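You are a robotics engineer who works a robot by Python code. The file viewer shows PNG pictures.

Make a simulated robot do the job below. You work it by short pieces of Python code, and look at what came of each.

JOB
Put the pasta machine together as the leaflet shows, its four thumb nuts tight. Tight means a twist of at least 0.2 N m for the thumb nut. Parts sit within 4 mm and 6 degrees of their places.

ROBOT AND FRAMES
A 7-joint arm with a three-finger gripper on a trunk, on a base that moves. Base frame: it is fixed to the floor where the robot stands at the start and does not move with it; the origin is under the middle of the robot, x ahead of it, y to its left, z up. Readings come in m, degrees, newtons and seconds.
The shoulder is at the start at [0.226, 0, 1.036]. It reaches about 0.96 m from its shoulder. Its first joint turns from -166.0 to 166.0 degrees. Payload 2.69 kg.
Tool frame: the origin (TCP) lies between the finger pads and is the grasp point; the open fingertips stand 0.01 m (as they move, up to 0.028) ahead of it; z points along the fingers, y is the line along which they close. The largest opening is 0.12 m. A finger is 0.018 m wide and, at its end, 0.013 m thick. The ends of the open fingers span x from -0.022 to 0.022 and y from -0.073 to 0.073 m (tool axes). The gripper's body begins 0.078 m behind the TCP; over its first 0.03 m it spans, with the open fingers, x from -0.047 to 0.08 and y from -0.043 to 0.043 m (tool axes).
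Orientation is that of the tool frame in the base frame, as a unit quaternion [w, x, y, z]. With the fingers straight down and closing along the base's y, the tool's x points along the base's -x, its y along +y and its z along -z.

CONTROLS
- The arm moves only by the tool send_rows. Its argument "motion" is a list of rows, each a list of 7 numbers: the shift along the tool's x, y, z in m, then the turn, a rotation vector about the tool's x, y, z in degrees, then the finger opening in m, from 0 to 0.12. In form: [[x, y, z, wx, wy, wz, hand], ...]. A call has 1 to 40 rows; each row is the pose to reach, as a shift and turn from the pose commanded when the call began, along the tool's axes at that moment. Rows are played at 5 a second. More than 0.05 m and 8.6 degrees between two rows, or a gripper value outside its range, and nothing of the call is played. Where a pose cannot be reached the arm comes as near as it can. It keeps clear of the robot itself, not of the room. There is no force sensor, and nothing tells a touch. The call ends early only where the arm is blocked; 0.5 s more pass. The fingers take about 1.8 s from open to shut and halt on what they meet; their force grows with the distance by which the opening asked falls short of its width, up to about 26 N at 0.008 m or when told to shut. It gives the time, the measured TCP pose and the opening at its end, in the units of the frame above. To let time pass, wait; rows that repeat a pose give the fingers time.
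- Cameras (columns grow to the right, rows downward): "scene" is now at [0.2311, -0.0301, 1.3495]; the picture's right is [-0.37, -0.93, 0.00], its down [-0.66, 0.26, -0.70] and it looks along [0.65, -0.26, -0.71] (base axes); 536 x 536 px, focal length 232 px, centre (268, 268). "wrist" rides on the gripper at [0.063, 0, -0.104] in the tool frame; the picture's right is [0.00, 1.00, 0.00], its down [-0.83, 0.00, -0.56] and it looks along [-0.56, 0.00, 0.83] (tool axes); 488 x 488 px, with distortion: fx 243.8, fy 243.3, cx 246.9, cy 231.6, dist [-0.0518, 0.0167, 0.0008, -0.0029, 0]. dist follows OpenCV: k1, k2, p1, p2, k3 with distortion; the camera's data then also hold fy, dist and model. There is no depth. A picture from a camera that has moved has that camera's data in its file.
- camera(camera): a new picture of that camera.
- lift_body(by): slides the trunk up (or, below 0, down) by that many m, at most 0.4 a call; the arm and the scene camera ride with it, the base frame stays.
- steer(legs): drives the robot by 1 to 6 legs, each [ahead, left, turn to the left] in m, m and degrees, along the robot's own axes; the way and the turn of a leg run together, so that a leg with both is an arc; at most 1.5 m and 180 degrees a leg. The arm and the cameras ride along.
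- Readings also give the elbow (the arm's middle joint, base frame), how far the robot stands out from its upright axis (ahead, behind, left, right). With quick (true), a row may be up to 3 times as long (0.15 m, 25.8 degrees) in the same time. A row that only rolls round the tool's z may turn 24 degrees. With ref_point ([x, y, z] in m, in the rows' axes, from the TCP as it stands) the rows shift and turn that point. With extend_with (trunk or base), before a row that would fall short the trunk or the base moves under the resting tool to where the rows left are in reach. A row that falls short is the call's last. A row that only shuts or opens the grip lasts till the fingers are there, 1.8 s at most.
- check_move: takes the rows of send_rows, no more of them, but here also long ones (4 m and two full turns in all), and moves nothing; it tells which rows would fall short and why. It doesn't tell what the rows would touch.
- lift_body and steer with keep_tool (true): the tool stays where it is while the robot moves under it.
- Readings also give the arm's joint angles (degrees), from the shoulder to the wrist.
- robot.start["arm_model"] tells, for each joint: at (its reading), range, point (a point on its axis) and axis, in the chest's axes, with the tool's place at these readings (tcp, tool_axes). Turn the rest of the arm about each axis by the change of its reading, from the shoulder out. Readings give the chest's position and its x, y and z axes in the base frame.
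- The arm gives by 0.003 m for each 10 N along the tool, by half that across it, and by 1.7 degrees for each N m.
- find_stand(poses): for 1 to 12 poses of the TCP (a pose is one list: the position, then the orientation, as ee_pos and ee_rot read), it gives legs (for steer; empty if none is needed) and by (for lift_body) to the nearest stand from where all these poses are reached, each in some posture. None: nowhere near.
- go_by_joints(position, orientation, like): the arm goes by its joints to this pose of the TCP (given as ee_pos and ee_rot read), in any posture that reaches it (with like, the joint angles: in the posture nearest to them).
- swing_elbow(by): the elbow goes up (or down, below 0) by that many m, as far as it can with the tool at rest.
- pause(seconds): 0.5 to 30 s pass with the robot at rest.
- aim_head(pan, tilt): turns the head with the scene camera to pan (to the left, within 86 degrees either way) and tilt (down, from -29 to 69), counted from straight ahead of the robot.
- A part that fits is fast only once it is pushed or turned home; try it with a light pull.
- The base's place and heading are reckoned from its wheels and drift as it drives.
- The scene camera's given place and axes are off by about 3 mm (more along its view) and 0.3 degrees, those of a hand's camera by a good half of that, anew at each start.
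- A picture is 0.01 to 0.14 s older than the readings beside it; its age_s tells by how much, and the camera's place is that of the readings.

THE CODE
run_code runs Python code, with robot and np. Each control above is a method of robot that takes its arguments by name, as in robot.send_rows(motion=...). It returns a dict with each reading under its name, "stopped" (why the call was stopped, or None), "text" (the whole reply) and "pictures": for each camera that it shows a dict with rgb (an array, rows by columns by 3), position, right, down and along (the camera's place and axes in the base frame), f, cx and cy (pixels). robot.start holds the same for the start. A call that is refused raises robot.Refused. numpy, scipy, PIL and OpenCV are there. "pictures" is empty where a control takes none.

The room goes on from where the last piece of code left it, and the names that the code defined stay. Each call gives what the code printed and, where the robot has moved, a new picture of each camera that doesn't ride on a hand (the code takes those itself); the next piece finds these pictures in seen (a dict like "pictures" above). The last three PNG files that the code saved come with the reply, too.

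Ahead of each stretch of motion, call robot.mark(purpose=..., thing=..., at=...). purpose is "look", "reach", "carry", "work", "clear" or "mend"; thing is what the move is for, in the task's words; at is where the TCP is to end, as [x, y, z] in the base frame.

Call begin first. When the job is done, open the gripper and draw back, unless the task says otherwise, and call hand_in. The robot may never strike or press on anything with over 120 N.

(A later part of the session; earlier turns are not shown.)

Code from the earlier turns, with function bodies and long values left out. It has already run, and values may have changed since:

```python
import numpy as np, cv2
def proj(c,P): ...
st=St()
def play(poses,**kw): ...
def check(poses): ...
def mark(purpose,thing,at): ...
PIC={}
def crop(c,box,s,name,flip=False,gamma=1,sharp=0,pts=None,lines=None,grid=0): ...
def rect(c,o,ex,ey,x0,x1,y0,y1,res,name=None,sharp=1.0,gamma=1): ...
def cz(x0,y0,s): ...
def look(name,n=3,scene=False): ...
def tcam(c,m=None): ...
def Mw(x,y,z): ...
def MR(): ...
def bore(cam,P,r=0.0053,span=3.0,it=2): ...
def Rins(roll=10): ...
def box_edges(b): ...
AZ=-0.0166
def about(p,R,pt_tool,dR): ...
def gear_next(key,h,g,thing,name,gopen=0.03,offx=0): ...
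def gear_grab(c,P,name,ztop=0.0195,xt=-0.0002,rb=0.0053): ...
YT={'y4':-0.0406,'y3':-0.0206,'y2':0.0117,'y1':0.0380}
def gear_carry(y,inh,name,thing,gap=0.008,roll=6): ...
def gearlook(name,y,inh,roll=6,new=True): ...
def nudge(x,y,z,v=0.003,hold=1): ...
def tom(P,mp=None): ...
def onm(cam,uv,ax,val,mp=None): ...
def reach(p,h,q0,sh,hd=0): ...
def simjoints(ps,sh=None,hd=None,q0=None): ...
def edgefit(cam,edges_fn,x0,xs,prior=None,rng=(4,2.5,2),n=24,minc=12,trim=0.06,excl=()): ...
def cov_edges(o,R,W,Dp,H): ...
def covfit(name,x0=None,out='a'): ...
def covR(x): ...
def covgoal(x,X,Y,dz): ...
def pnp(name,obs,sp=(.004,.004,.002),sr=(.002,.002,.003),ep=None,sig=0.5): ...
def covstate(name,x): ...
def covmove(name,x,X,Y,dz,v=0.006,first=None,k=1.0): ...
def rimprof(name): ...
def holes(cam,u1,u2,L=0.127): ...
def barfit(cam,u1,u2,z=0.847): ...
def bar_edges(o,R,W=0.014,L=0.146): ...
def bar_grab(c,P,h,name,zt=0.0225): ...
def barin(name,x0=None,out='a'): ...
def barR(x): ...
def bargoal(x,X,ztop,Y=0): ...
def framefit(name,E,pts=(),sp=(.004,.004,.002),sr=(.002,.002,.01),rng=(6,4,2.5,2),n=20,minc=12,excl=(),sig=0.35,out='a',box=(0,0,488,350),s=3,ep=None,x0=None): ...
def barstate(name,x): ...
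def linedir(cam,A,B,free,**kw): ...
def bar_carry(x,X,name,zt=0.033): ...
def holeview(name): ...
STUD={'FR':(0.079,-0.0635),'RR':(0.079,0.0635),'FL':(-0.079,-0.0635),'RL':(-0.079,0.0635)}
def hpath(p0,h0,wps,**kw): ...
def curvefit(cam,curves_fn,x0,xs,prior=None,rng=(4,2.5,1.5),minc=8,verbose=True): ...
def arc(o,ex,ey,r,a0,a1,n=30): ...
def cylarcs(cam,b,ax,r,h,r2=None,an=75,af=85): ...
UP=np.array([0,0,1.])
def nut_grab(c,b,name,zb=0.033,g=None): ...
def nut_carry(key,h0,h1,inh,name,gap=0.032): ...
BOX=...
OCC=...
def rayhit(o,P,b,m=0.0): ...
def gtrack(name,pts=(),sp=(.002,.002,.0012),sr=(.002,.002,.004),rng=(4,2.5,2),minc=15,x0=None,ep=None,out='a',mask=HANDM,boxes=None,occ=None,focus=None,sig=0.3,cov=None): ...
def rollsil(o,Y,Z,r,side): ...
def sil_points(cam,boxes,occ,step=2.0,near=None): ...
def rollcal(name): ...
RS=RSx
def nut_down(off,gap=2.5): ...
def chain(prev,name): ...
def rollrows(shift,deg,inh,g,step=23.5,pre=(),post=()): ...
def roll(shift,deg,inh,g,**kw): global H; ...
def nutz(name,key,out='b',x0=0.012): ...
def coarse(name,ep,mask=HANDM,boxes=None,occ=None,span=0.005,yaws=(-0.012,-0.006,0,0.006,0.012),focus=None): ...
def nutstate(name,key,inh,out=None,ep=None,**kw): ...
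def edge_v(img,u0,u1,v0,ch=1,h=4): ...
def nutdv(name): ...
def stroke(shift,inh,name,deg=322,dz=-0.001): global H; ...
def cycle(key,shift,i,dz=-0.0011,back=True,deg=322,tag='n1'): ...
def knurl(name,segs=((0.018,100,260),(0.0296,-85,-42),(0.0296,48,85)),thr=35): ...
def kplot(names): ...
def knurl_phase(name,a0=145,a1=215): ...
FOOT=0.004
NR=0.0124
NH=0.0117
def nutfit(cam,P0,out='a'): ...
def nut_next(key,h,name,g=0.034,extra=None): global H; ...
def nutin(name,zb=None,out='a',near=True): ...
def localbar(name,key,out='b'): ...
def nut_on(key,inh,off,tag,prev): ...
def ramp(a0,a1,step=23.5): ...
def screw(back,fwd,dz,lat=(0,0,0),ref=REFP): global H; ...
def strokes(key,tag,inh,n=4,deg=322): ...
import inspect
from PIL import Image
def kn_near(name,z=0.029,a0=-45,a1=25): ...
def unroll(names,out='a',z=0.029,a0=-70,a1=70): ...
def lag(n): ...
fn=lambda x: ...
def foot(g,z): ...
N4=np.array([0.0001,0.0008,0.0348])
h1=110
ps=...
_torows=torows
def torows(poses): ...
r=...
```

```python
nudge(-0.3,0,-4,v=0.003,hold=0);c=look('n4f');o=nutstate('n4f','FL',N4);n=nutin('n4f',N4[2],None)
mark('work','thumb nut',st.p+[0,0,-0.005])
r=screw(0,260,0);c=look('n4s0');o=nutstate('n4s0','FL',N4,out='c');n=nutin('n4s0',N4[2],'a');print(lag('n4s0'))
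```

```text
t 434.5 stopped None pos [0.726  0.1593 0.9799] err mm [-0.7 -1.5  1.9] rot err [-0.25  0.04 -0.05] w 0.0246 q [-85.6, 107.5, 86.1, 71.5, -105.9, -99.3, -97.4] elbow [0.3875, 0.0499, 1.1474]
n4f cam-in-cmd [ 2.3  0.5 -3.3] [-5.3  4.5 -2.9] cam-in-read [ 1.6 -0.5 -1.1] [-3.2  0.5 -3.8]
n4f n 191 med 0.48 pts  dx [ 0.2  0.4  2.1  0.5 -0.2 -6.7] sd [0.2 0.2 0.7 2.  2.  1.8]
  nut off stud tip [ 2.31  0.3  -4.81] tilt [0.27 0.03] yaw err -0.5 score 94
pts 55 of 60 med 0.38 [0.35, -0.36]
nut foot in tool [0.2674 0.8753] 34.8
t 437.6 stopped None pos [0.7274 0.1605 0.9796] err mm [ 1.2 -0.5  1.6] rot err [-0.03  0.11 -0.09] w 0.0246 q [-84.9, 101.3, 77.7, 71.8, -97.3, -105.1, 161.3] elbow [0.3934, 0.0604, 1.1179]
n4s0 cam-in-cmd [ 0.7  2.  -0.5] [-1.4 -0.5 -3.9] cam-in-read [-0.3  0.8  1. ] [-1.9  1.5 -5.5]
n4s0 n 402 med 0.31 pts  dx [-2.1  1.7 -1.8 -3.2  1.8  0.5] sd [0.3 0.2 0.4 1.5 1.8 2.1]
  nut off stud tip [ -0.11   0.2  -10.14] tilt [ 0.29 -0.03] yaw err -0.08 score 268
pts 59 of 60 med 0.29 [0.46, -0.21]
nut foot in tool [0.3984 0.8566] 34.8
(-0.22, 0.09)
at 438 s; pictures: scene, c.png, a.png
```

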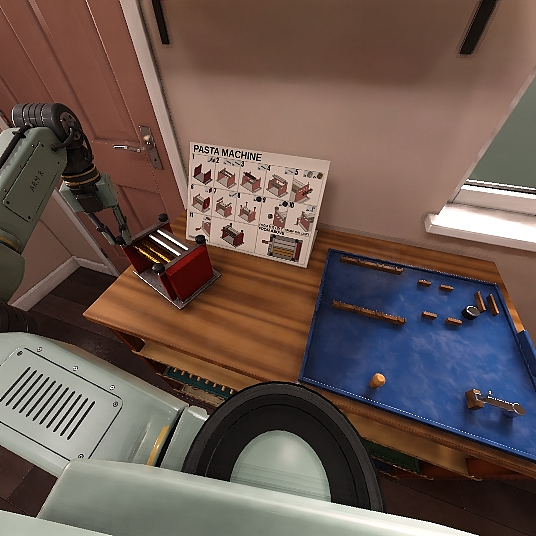

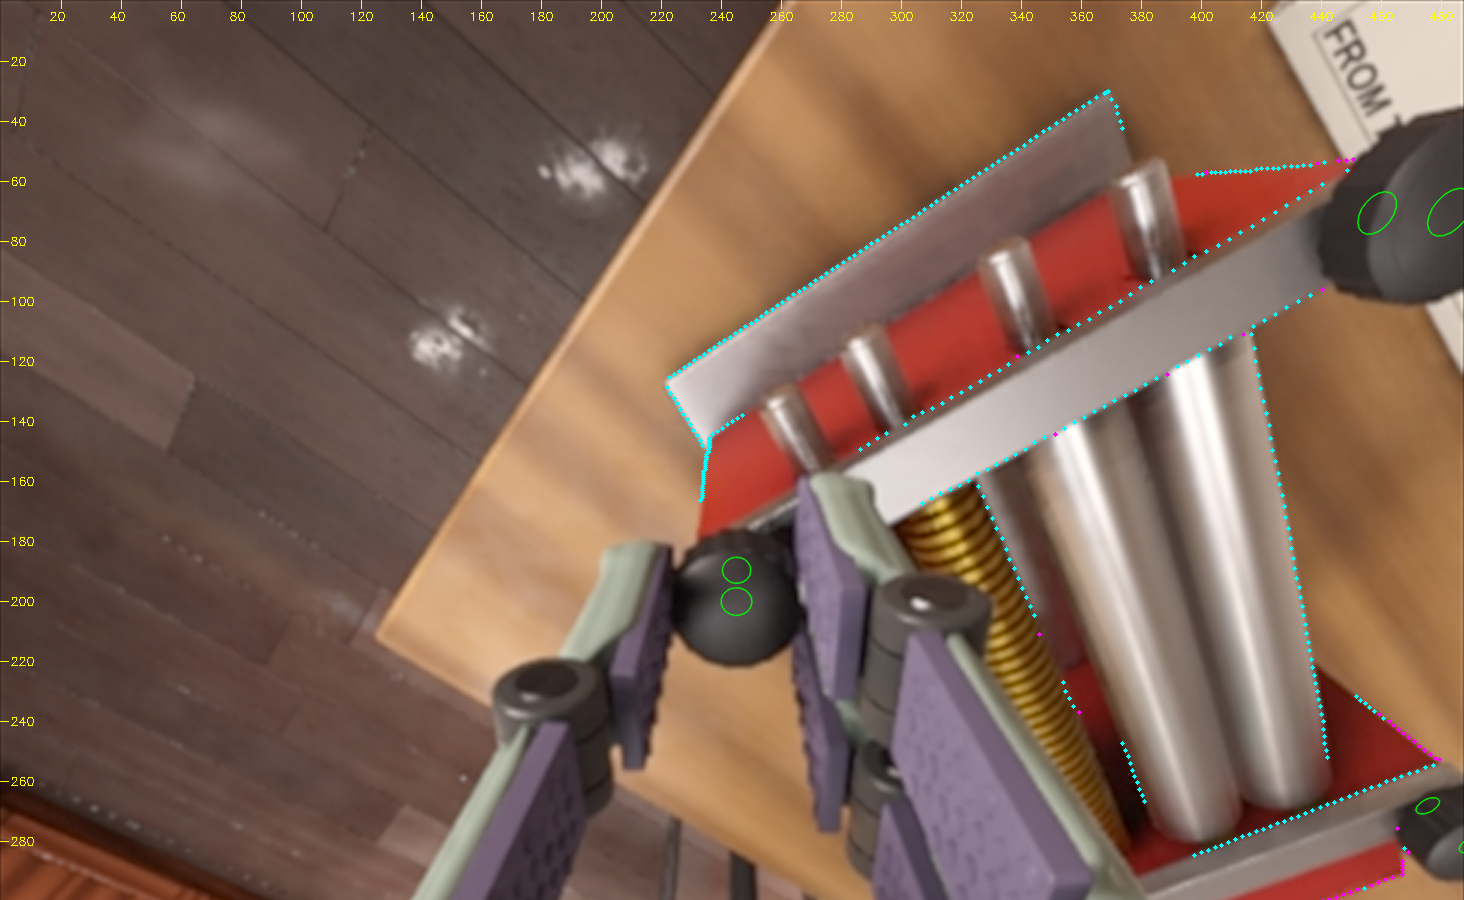

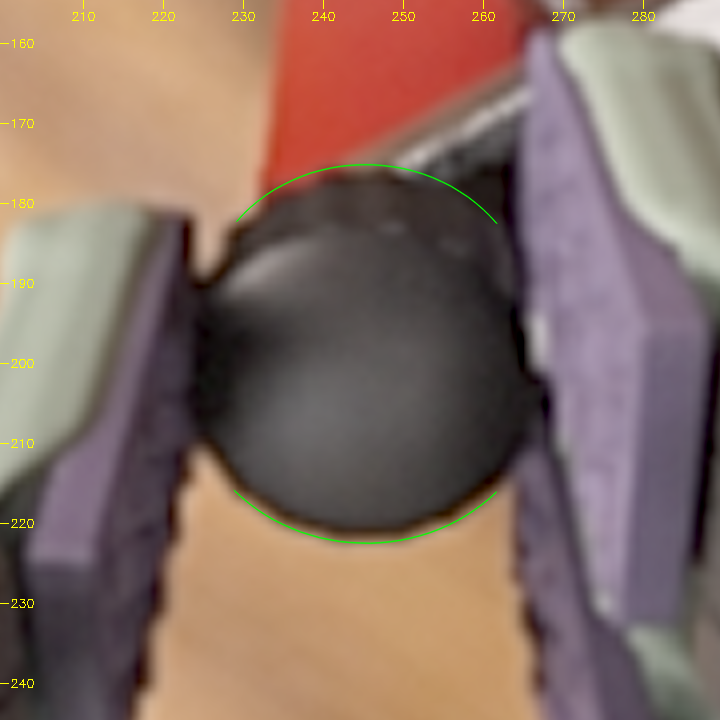

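```python
for i in (1,2,3):
    r=screw(322,322,-0.0011 if i>1 else -0.0005)
    if r['stopped']: break
    c=look(f'n4s{i}');nutstate(f'n4s{i}','FL',N4);print(lag(f'n4s{i}'))
if not r['stopped'] and lag('n4s3')[0]>-0.6:
    r=screw(322,322,-0.0006);c=look('n4t0');nutstate('n4t0','FL',N4,out='c');print(lag('n4t0'));print(knurl_phase('n4t0'))
    unroll(['n4s0','n4s1','n4s2','n4s3','n4t0'])
```

```text
t 445.8 stopped None pos [0.7255 0.1604 0.9764] err mm [-0.7 -0.6 -1.1] rot err [0.05 0.25 0.16] w 0.0241 q [-85.2, 101.7, 78.8, 72.3, -98.0, -104.2, 160.9] elbow [0.3906, 0.0593, 1.1175]
n4s1 cam-in-cmd [0.8 0.6 2.1] [ 0.9 -0.8 -8.4] cam-in-read [1.4 0.4 0.8] [-2.1  2.5 -5.6]
n4s1 n 400 med 0.34 pts  dx [-0.8  1.1 -3.  -3.4  1.9  1.3] sd [0.3 0.2 0.4 1.5 1.8 2.1]
  nut off stud tip [ -0.02   0.13 -14.39] tilt [ 0.28 -0.17] yaw err 0.22 score 262
(-0.48, -0.16)
t 454.0 stopped None pos [0.727  0.1604 0.9749] err mm [ 0.8 -0.6 -1.5] rot err [0.13 0.39 0.13] w 0.0241 q [-85.2, 102.3, 79.6, 72.1, -98.7, -103.8, 161.1] elbow [0.3929, 0.0589, 1.1177]
n4s2 cam-in-cmd [-0.5  1.9  3.8] [ 3.  -4.2 -7.7] cam-in-read [-1.4  0.6  2. ] [-2.4  0.5 -5.4]
n4s2 n 396 med 0.29 pts  dx [-0.9  2.  -1.6 -3.   1.8  1.1] sd [0.3 0.2 0.4 1.4 1.8 2.1]
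  nut off stud tip [ -0.17   0.21 -15.15] tilt [ 0.31 -0.36] yaw err 0.17 score 271
(-0.44, -0.13)
t 462.2 stopped None pos [0.726  0.1601 0.9726] err mm [-0.2 -0.9 -2.7] rot err [0.02 0.36 0.27] w 0.0241 q [-85.2, 101.7, 78.9, 72.1, -98.0, -104.3, 161.0] elbow [0.3919, 0.0594, 1.1136]
n4s3 cam-in-cmd [0.1 1.1 2.5] [ 1.9 -2.8 -8.1] cam-in-read [ 0.2  0.4 -0.5] [-1.6  2.5 -3.4]
n4s3 n 399 med 0.36 pts  dx [-1.4  1.4 -1.8 -3.5  1.9  1.1] sd [0.3 0.2 0.4 1.5 1.8 2.1]
  nut off stud tip [  0.58  -0.34 -16.38] tilt [ 0.36 -0.26] yaw err 0.26 score 249
(-0.47, -0.27)
t 470.8 stopped None pos [0.7292 0.1598 0.9727] err mm [ 3.  -1.2 -2. ] rot err [-0.39  0.13  0.27] w 0.0244 q [-85.1, 101.6, 79.2, 71.9, -98.2, -103.9, 161.1] elbow [0.3934, 0.0588, 1.1175]
n4t0 cam-in-cmd [1.7 0.8 3.9] [-4.  -4.6 -8.3] cam-in-read [-0.8 -0.9  1.6] [ 0.7  0.9 -3.6]
n4t0 n 389 med 0.26 pts  dx [-1.9  2.3 -1.8 -2.5  1.4  0.8] sd [0.3 0.2 0.4 1.4 1.8 2.1]
  nut off stud tip [ -1.06   1.09 -17.32] tilt [0.55 0.05] yaw err 0.25 score 274
(-0.47, -0.27)
(-0.1, 0.07)
at 471 s; pictures: scene, c.png, a.png
```

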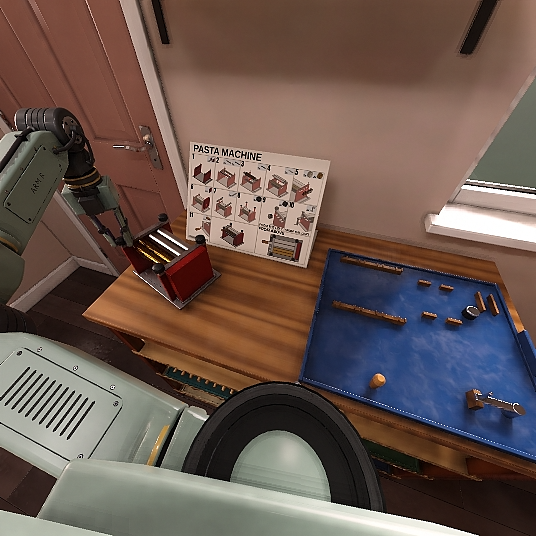

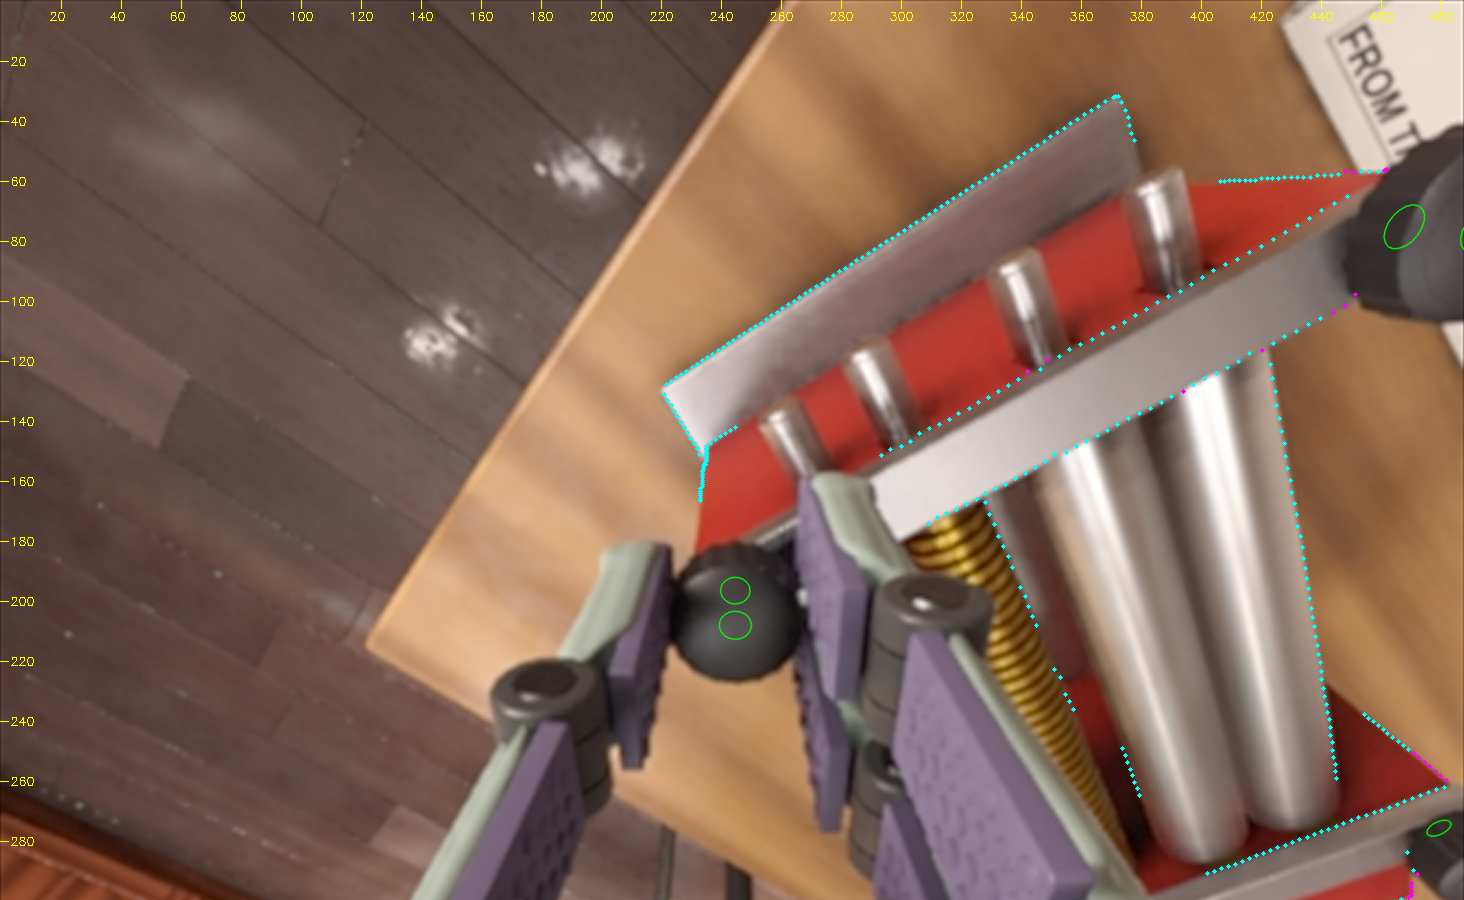

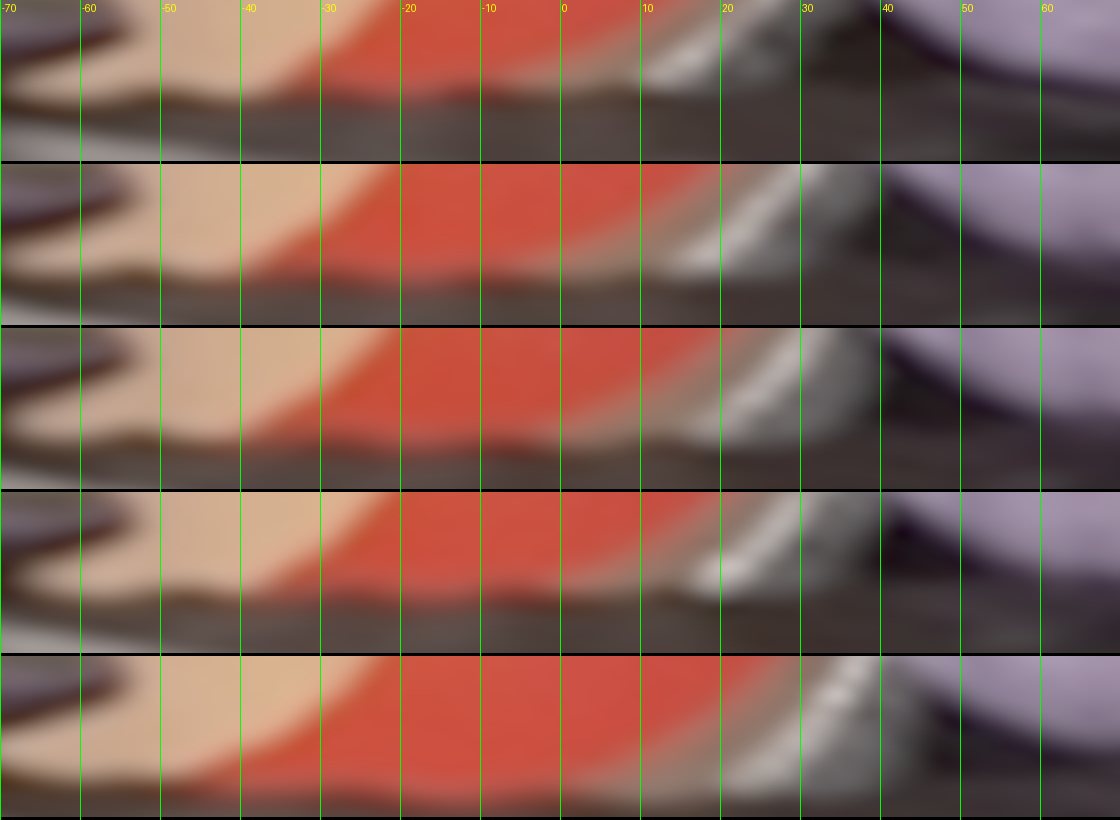

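```python
r=screw(0,8,0);c=look('n4t1');print(lag('n4t1'),knurl_phase('n4t1'),knurl_phase('n4t0'))
def kn_img(names,out='b'):
    ims=[]
    for n in names:
        crop(tcam(PIC[n]),(215,168,275,233),10,out,grid=10,gamma=0.5,sharp=0.8);ims.append(Image.open(out+'.png').copy())
    W=Image.new('RGB',(ims[0].width*len(ims),ims[0].height))
    for i,m in enumerate(ims): W.paste(m,(i*m.width,0))
    W.save(out+'.png')
kn_img(['n4t0','n4t1']);unroll(['n4t0','n4t1'],z=0.026)
```

```text
t 471.6 stopped None pos [0.7288 0.1594 0.9726] err mm [ 2.5 -1.6 -2.1] rot err [-0.13  0.09  0.15] w 0.0244 q [-85.1, 101.1, 78.5, 72.1, -97.5, -104.4, 169.1] elbow [0.392, 0.0587, 1.1162]
n4t1 cam-in-cmd [1.3 0.9 2. ] [-2.5 -3.  -6.9] cam-in-read [-0.7 -1.2 -0.2] [-1.  -0.7 -4.3]
(-0.4, -0.15) (-4.6, 0.14) (-0.1, 0.07)
at 472 s; pictures: scene, b.png, a.png
```

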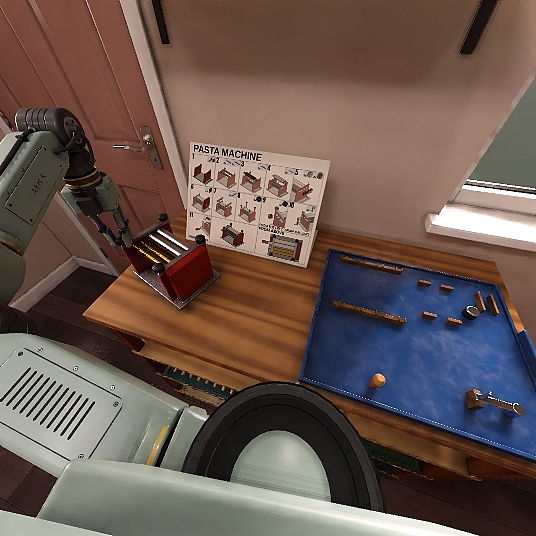

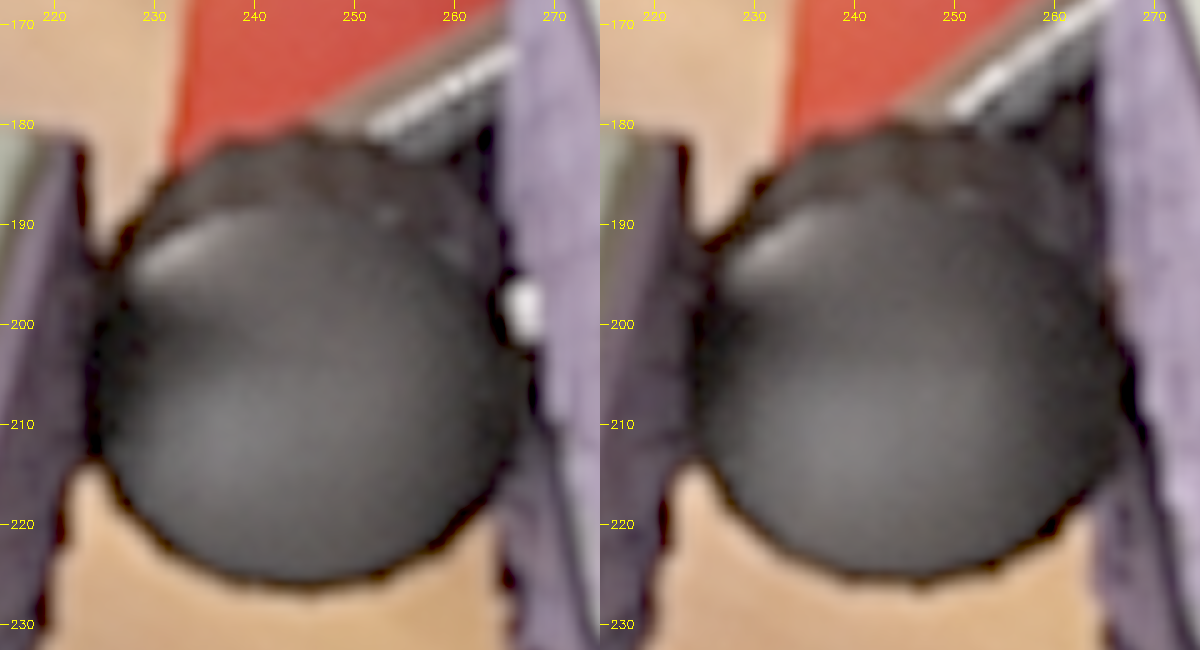

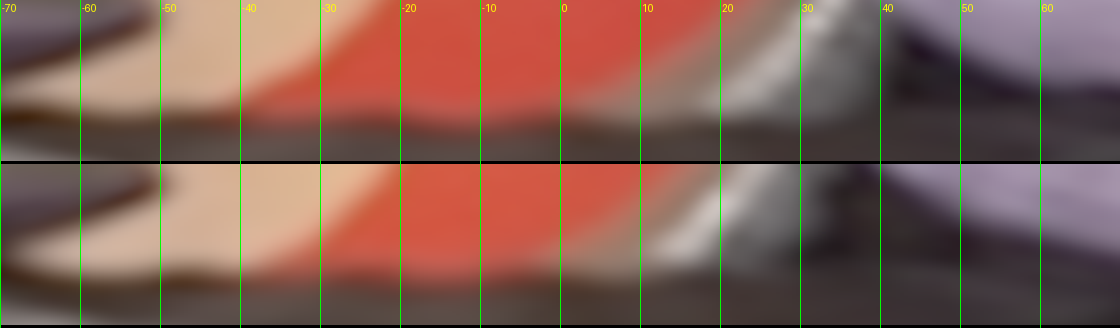

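```python
nutstate('n4t1','FL',N4)
for n in ['n4s0','n4s1','n4s2','n4s3','n4t0','n4t1']:
    cam=PIC[n]['cam'];X,Y=STUD['FL']
    fn=lambda x:cylarcs(cam,Mw(X+x[1],Y+x[2],x[0]+0.004),UP,0.0124,0.0117,an=50,af=60)[1:]
    x,L=curvefit(cam,fn,[0.008,0,0],[.001]*3,prior=[.01,.00005,.00005],rng=(5,3,2),verbose=False);print(n,np.round(x*1000,2))
# relative to the bar, in the picture
ims=[]
for n in ['n4s0','n4s1','n4s2','n4s3','n4t0','n4t1']:
    cam=PIC[n]['cam'];u=proj(cam,Mw(X,Y,0.0207)[None])[0]
    crop(cam,(u[0]-25,u[1]-35,u[0]+25,u[1]+30),8,'b',grid=10,gamma=0.6,sharp=0.5,lines=cylarcs(cam,Mw(X,Y,0.010),UP,0.0124,0.0117,an=50,af=60));ims.append(Image.open('b.png').copy())
W=Image.new('RGB',(ims[0].width*3,ims[0].height*2))
for i,m in enumerate(ims): W.paste(m,(i%3*ims[0].width,i//3*ims[0].height))
W.save('b.png')
```

```text
n4t1 n 411 med 0.32 pts  dx [-1.9  2.3 -2.6 -3.2  2.1  0.7] sd [0.3 0.2 0.4 1.4 1.7 2. ]
  nut off stud tip [ -0.53   0.62 -17.3 ] tilt [ 0.42 -0.04] yaw err 0.14 score 273
n4s0 [9.49 0.   0.01]
n4s1 [8.51 0.01 0.02]
n4s2 [7.6  0.01 0.01]
n4s3 [6.84 0.   0.01]
n4t0 [5.96 0.   0.01]
n4t1 [ 6.26 -0.   -0.  ]
at 472 s; pictures: b.png
```

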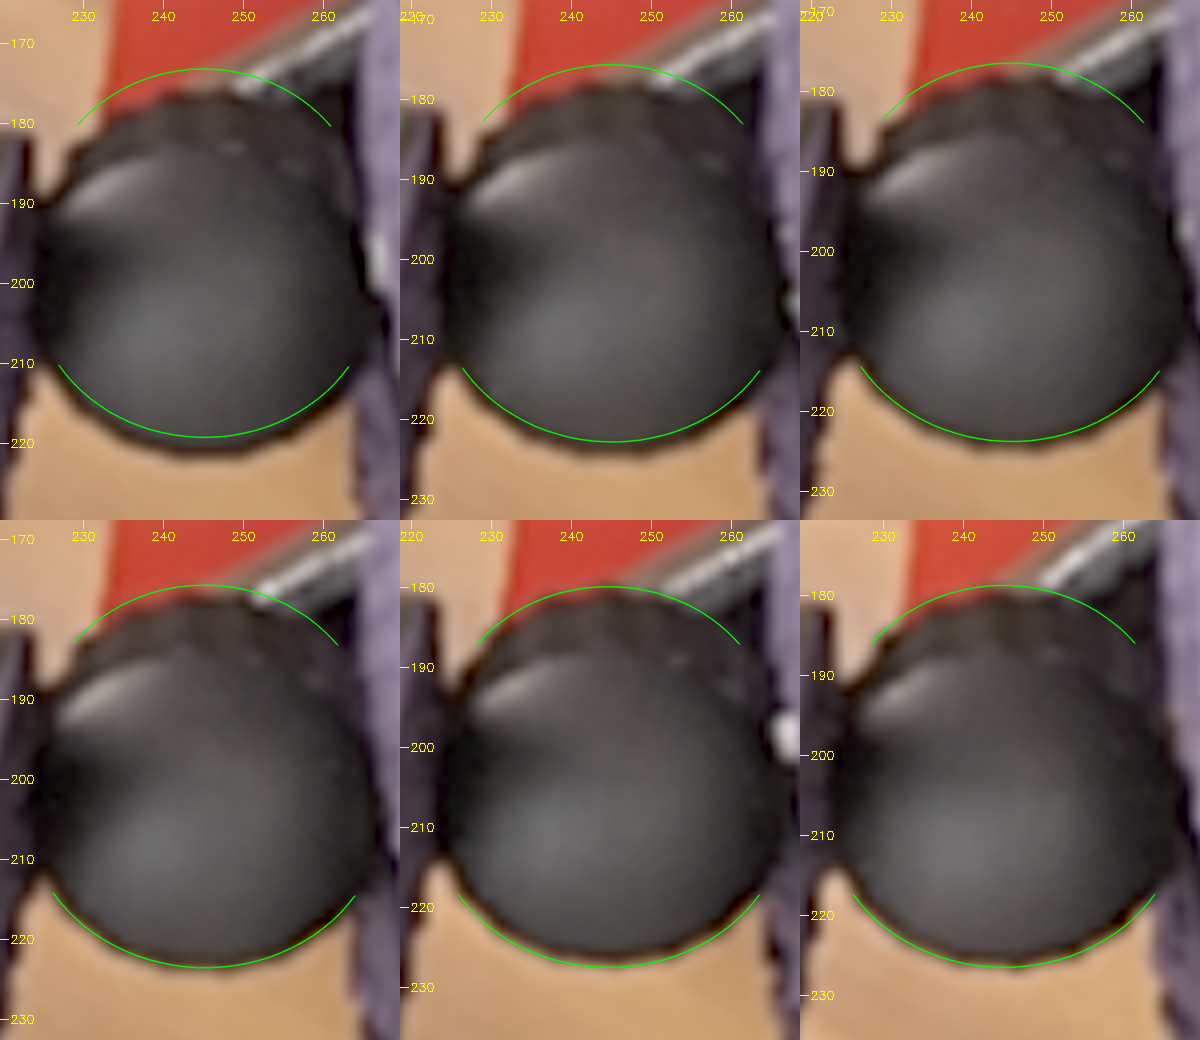

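```python
def nstate(n,key):
    c=PIC[n];tc=tcam(c)
    fn=lambda x:cylarcs(tc,np.array([x[0],x[1],0.033-FOOT]),-UP,NR,NH,an=50,af=50)[1:]
    x,L=curvefit(tc,fn,[0,0.0008],[.001]*2,prior=[.003,.001],rng=(5,3,1.5),verbose=False)
    print('  ',n,'lag',lag(n),'phase',knurl_phase(n),'nut x',np.round(x*1000,2),'w',c['w'])
r=screw(210,70,0);c=look('n4t2');nstate('n4t2','FL')
for k in (3,4):
    if lag(f'n4t{k-1}')[0]<-0.95: break
    r=screw(0,70,0);c=look(f'n4t{k}');nstate(f'n4t{k}','FL')
print()
for n in ['n1s3','n1s4','n1s5','n1s6','n1t0','n1t1','n2s0','n2s1','n2s2','n2s3','n2t0','n2t1','n2t2','n2t3','n3s0','n3s1','n3s2','n3s3','n3t0','n3t1','n4s0','n4s1','n4s2','n4s3','n4t0','n4t1']:
    try: nstate(n,None)
    except Exception as e: print(n,'x')
```

```text
t 476.5 stopped None pos [0.7252 0.1599 0.9722] err mm [-1.1 -0.4 -2.5] rot err [-0.29  0.39  0.51] w 0.0244 q [-85.9, 106.8, 86.2, 72.2, -105.2, -99.0, 29.8] elbow [0.3866, 0.0501, 1.1457]
n4t2 cam-in-cmd [-0.6 -1.1  2.3] [  7.6   5.2 -12.5] cam-in-read [-1.  -0.6  0.1] [ 0.7  0.2 -3.6]
   n4t2 lag (-0.72, -0.51) phase (8.6, 0.14) nut x [-1.11  0.68] w 0.0244
t 477.8 stopped None pos [0.7263 0.1614 0.9725] err mm [ 0.3  0.8 -2.2] rot err [-0.49  0.15  0.59] w 0.0244 q [-85.6, 103.5, 81.8, 72.1, -101.0, -102.1, 99.0] elbow [0.3882, 0.0568, 1.1282]
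n4t3 cam-in-cmd [-0.4 -0.6  3.7] [  3.6  -7.2 -18.1] cam-in-read [-2.  -0.6  1. ] [ 0.6  1.3 -7.8]
   n4t3 lag (-1.04, -0.59) phase (-6.3, 0.31) nut x [-0.75  0.71] w 0.0244

   n1s3 lag (-0.17, 0.16) phase (-7.1, 0.11) nut x [1.45 0.81] w 0.0237
   n1s4 lag (-0.39, -0.19) phase (-4.6, 0.11) nut x [-0.33  0.78] w 0.0241
   n1s5 lag (-0.73, -0.42) phase (4.9, 0.11) nut x [0.62 0.69] w 0.0239
   n1s6 lag (-0.34, -0.07) phase (2.5, 0.12) nut x [0.12 0.82] w 0.0241
   n1t0 lag (-0.52, -0.2) phase (5.1, 0.09) nut x [-1.29  0.66] w 0.0243
   n1t1 lag (-0.82, -0.53) phase (-5.0, 0.12) nut x [-0.98  0.73] w 0.0241
   n2s0 lag (-0.27, 0.04) phase (0.8, 0.16) nut x [-0.15  0.71] w 0.024
   n2s1 lag (-0.02, 0.16) phase (1.3, 0.1) nut x [-0.29  0.85] w 0.024
   n2s2 lag (-0.04, 0.16) phase (1.7, 0.13) nut x [-0.19  0.79] w 0.0243
   n2s3 lag (0.02, 0.27) phase (-0.1, 0.04) nut x [-0.88  0.84] w 0.0242
   n2t0 lag (-0.43, -0.24) phase (3.3, 0.1) nut x [0.94 0.68] w 0.0242
   n2t1 lag (-0.49, -0.07) phase (4.0, 0.18) nut x [0.72 0.93] w 0.0242
   n2t2 lag (-0.74, -0.35) phase (-0.4, 0.23) nut x [0.09 0.46] w 0.0244
   n2t3 lag (-0.58, -0.32) phase (3.9, 0.13) nut x [-0.37  0.91] w 0.0241
   n3s0 lag (-0.17, 0.01) phase (3.3, 0.12) nut x [0.93 0.89] w 0.0238
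   n3s1 lag (0.12, 0.13) phase (2.7, 0.11) nut x [-0.13  0.83] w 0.0238
   n3s2 lag (-0.03, 0.13) phase (4.2, 0.1) nut x [-0.38  0.81] w 0.0244
   n3s3 lag (-0.03, 0.13) phase (7.4, 0.06) nut x [0.   0.82] w 0.0241
   n3t0 lag (-1.17, -0.88) phase (-5.8, 0.11) nut x [-0.39  0.97] w 0.0241
   n3t1 lag (-1.24, -0.91) phase (-9.6, 0.08) nut x [-0.69  1.02] w 0.0241
   n4s0 lag (-0.22, 0.09) phase (7.7, 0.09) nut x [1.7  0.76] w 0.0246
   n4s1 lag (-0.48, -0.16) phase (-9.8, 0.1) nut x [-0.29  0.79] w 0.0241
   n4s2 lag (-0.44, -0.13) phase (-8.4, 0.12) nut x [-0.4  0.8] w 0.0241
   n4s3 lag (-0.47, -0.27) phase (-7.8, 0.1) nut x [0.25 0.83] w 0.0241
   n4t0 lag (-0.47, -0.27) phase (-0.1, 0.07) nut x [-1.97  0.58] w 0.0244
   n4t1 lag (-0.4, -0.15) phase (-4.6, 0.14) nut x [-1.5   0.76] w 0.0244
at 478 s; pictures: scene
```

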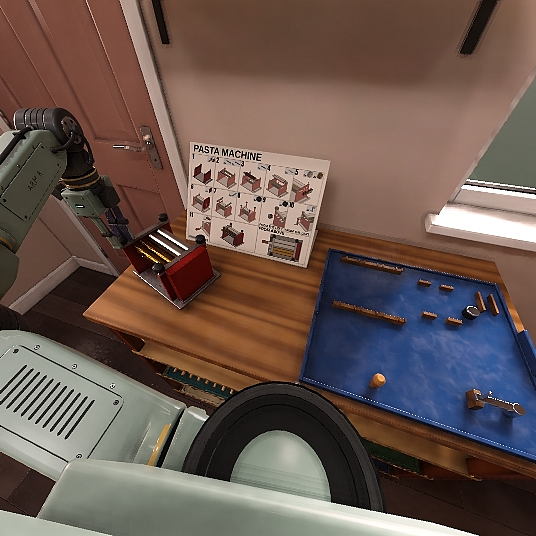

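```python
r=screw(0,56,0);c=look('n4t4');nstate('n4t4','FL')
r=screw(0,10,0);c=look('n4t5');nstate('n4t5','FL')
for n in ['n4t4','n4t5']:
    nutstate(n,'FL',N4);cam=PIC[n]['cam'];X,Y=STUD['FL']
    fn=lambda x:cylarcs(cam,Mw(X+x[1],Y+x[2],x[0]+0.004),UP,0.0124,0.0117,an=50,af=60)[1:]
    x,L=curvefit(cam,fn,[0.008,0,0],[.001]*3,prior=[.01,.00005,.00005],rng=(5,3,2),verbose=False);print(n,np.round(x*1000,2))
kn_img(['n4t4','n4t5']);unroll(['n4t0','n4t1','n4t4','n4t5'],z=0.026)
```

```text
t 479.0 stopped None pos [0.7273 0.1616 0.9733] err mm [ 1.1  0.7 -1.4] rot err [-0.07 -0.14  0.36] w 0.0248 q [-85.3, 102.4, 79.9, 72.1, -99.0, -103.0, 155.2] elbow [0.3918, 0.058, 1.1199]
n4t4 cam-in-cmd [1.2 0.8 3. ] [-1.4  4.5 -8.2] cam-in-read [0.  1.4 1.7] [ 1.1  3.2 -1.9]
   n4t4 lag (-0.47, -0.36) phase (1.3, 0.08) nut x [-2.99  0.51] w 0.0248
t 479.8 stopped None pos [0.7267 0.1606 0.9713] err mm [ 0.5 -0.4 -3.4] rot err [-0.14  0.09  0.24] w 0.0242 q [-85.1, 101.7, 79.1, 71.8, -98.3, -104.0, 165.3] elbow [0.392, 0.0581, 1.1158]
n4t5 cam-in-cmd [0.8 0.6 3.4] [-3.3 -2.6 -7. ] cam-in-read [ 0.3  0.5 -0.2] [-1.8 -0.2 -2.9]
   n4t5 lag (-0.4, -0.24) phase (-7.3, 0.09) nut x [-1.2   0.71] w 0.0242
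n4t4 n 359 med 0.4 pts  dx [-0.5  1.3 -2.9 -2.1  1.3  1.1] sd [0.3 0.3 0.4 1.6 1.8 2.3]
  nut off stud tip [ -1.84   1.59 -17.85] tilt [0.05 0.15] yaw err 0.31 score 220
n4t4 [5.78 0.02 0.04]
n4t5 n 404 med 0.33 pts  dx [-0.7  1.6 -1.2 -3.3  1.9  2.8] sd [0.3 0.2 0.4 1.4 1.8 2.1]
  nut off stud tip [ -0.51   0.64 -17.21] tilt [0.42 0.02] yaw err 0.31 score 271
n4t5 [5.98 0.   0.01]
at 480 s; pictures: scene, b.png, a.png
```

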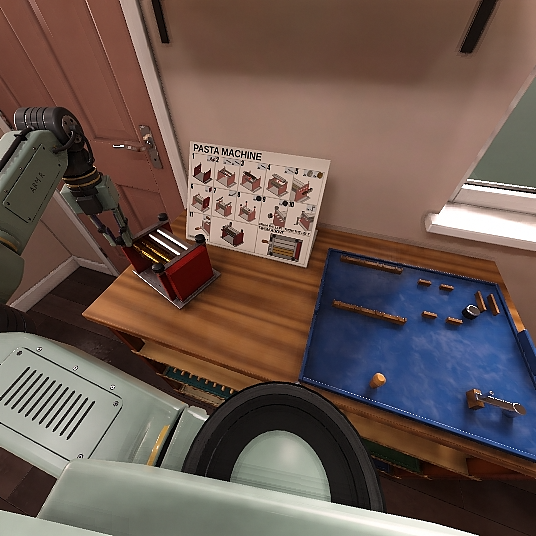

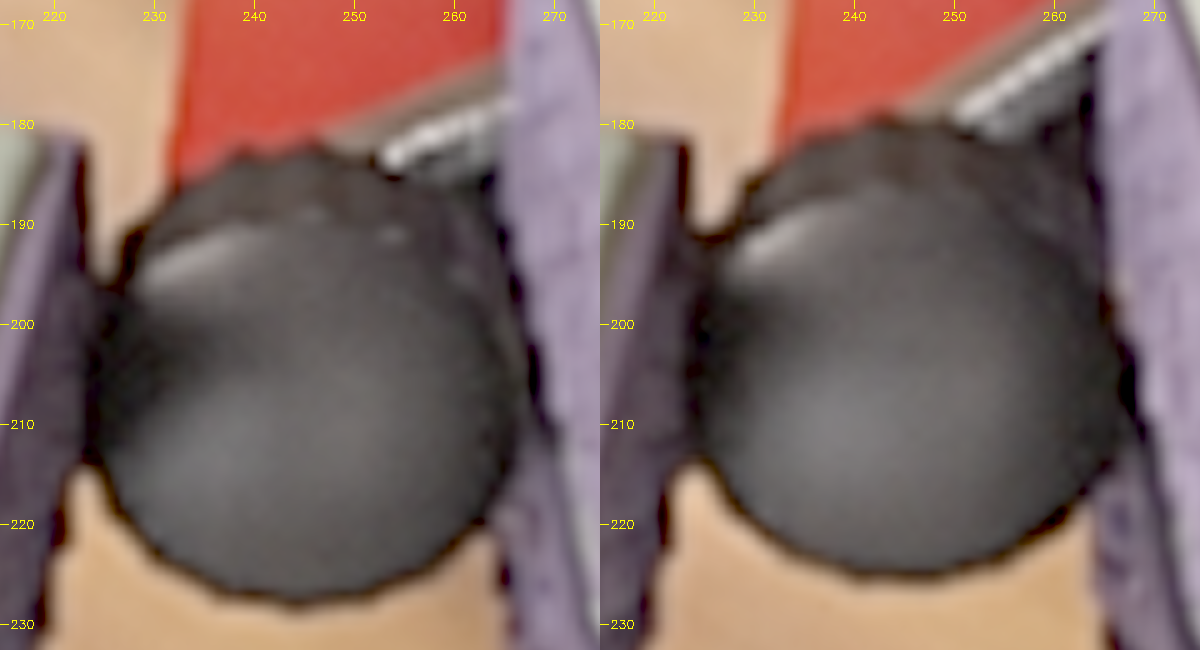

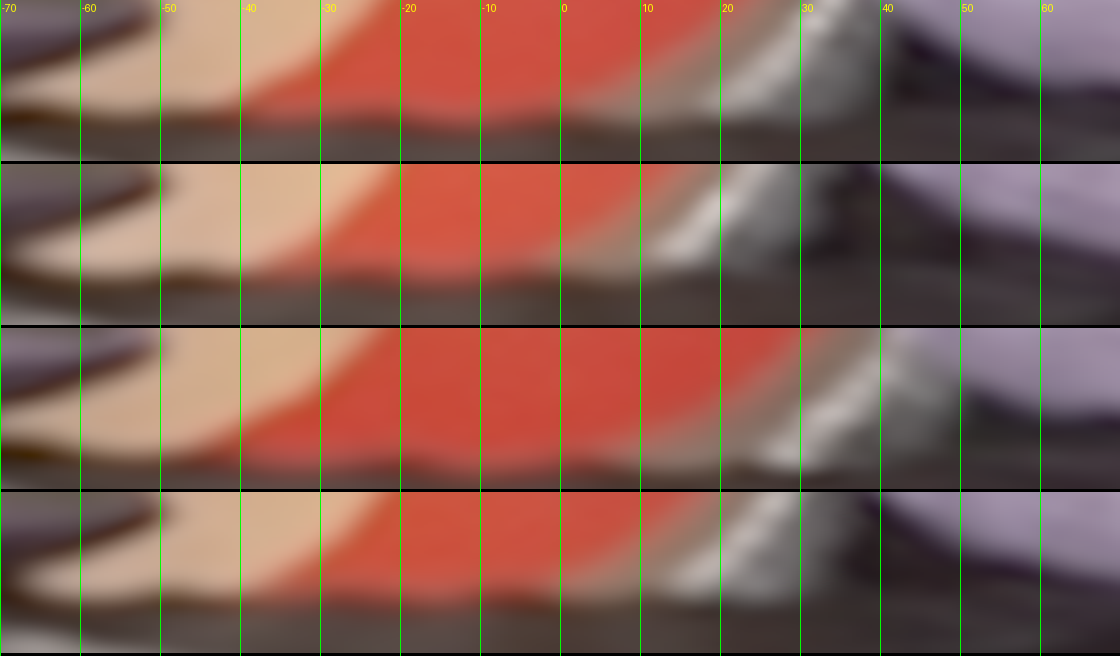

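```python
print(list(PIC.keys()))
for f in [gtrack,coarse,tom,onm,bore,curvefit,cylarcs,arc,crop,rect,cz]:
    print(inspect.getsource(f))
print(BOX,OCC,RS,YT,AZ)
```

```text
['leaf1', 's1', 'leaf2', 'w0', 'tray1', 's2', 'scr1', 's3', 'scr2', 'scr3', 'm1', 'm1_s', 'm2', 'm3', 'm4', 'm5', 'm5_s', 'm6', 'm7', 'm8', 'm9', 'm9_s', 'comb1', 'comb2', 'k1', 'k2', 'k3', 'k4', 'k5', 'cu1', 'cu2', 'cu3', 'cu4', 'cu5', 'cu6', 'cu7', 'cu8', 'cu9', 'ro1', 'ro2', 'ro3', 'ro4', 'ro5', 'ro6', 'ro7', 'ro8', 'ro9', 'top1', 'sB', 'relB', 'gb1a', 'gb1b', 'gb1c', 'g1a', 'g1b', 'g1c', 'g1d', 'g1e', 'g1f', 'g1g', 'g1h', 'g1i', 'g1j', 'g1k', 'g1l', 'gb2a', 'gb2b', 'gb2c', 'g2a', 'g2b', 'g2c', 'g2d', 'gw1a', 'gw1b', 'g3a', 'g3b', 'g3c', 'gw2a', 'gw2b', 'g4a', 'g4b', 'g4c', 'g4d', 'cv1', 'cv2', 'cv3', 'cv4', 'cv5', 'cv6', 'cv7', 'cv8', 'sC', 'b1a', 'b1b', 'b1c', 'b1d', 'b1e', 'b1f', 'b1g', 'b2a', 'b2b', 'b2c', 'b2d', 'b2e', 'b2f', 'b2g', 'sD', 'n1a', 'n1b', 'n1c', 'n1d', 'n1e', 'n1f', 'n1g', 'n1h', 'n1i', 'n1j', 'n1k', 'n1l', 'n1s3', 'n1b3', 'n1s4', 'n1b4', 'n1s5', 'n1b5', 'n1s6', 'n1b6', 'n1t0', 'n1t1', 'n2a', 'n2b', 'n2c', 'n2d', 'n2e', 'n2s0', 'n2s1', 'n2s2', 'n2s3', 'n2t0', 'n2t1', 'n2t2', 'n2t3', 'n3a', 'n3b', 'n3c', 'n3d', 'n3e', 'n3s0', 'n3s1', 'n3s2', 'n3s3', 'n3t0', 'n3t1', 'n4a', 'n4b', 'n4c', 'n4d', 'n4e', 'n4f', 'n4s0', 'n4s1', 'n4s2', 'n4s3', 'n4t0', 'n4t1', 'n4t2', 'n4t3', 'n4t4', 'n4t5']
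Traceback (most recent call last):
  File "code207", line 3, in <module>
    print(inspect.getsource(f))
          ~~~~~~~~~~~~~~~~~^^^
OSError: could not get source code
at 480 s; pictures: none, as the robot has not moved
```

```python
print(PIC['leaf1']['rgb'].shape,PIC['leaf2']['rgb'].shape)
crop(PIC['leaf2'],(0,0,488,350),3,'a',grid=20,sharp=0.8)
crop(PIC['leaf1'],(0,0,488,488),2,'b',grid=20,sharp=0.8)
```

```text
(488, 488, 3) (488, 488, 3)
at 480 s; pictures: a.png, b.png
```

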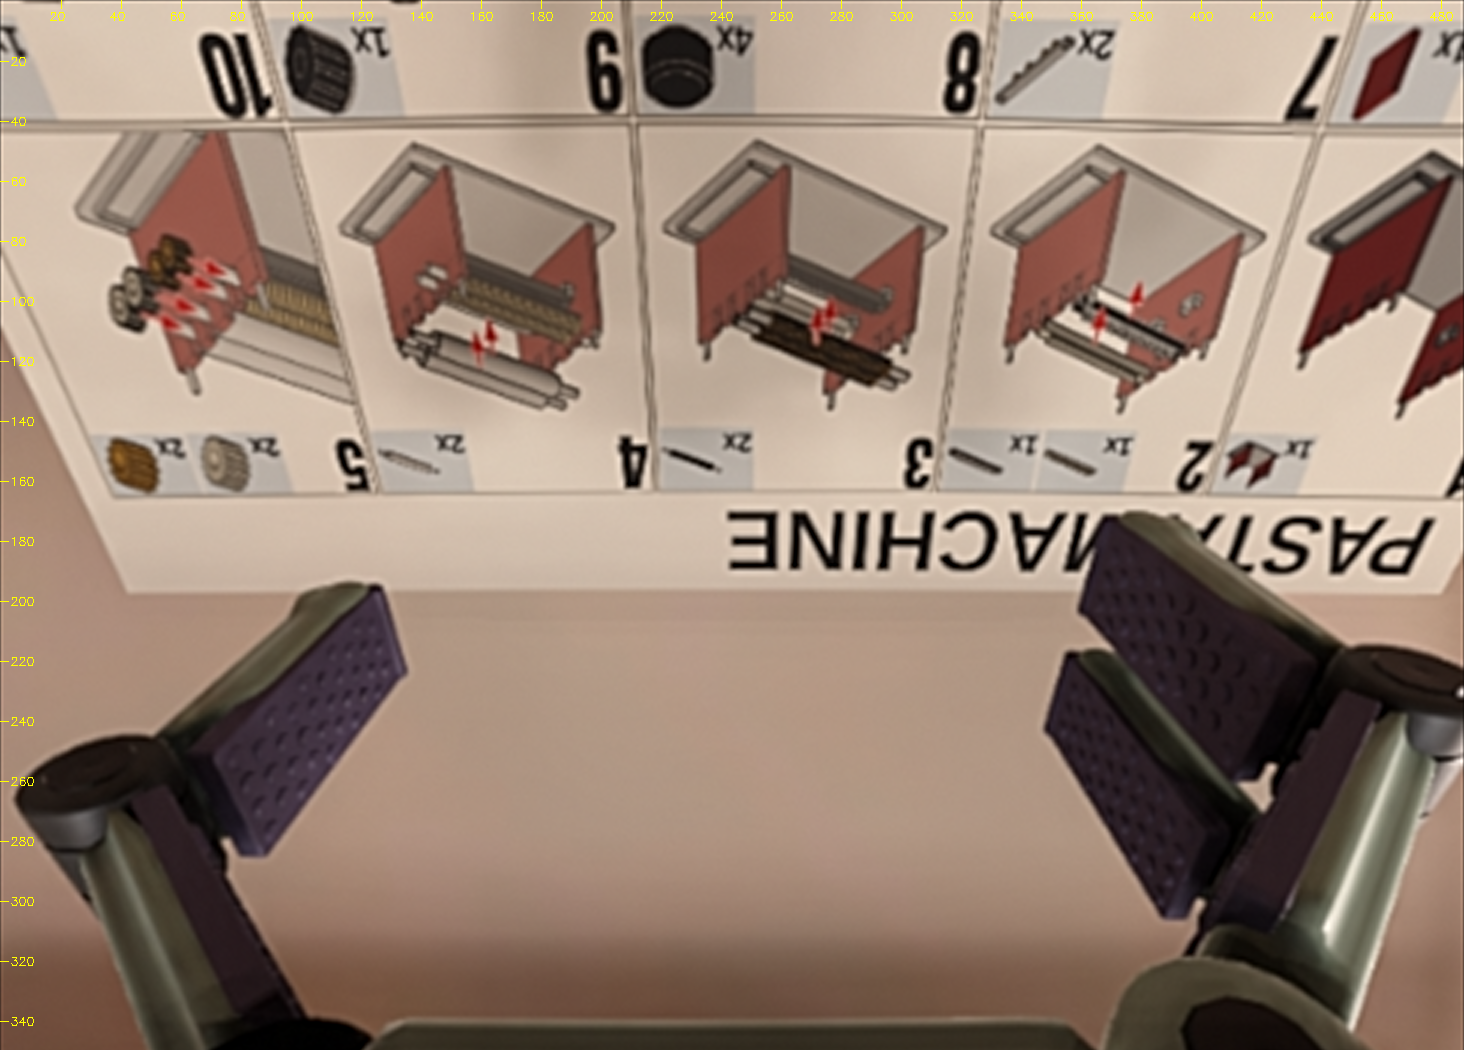

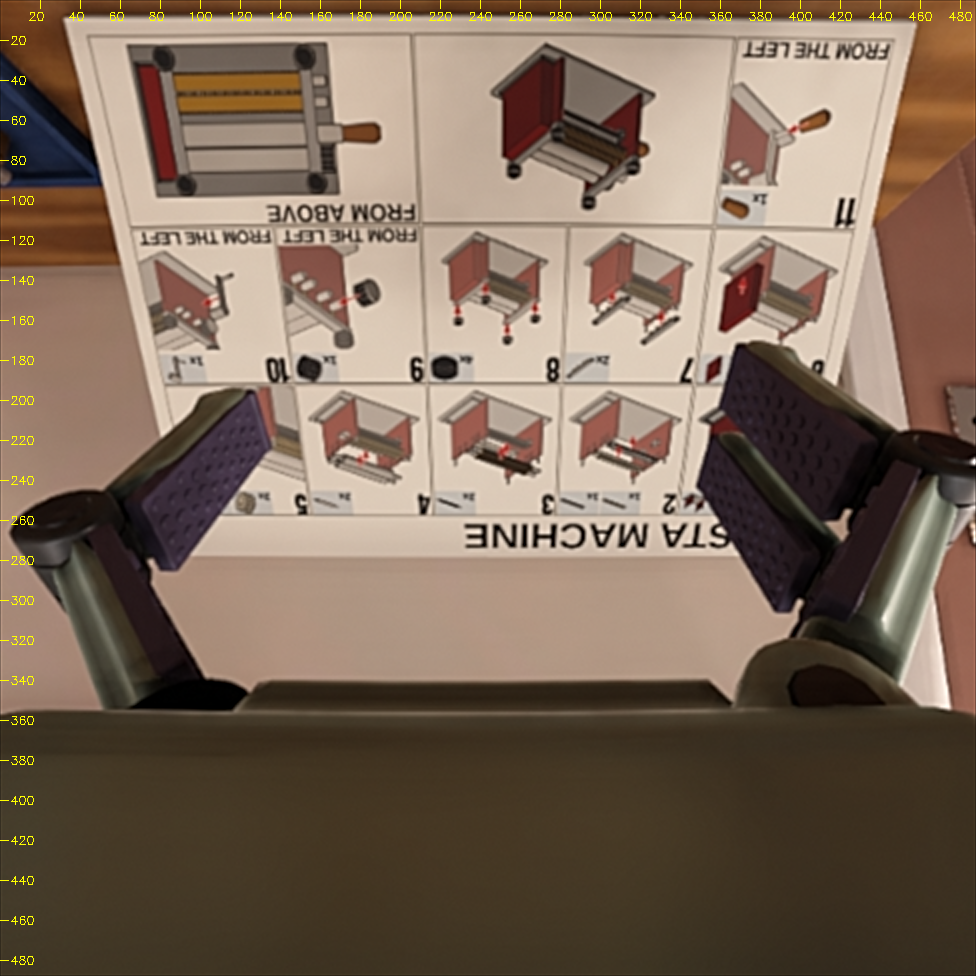

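```python
crop(PIC['leaf1'],(55,15,210,115),9,'a',flip=True,sharp=1.0)
crop(PIC['leaf1'],(65,110,215,195),9,'b',flip=True,sharp=1.0)
crop(PIC['leaf1'],(235,15,450,115),7,'c',flip=True,sharp=1.0)
```

```text
at 480 s; pictures: a.png, b.png, c.png
```

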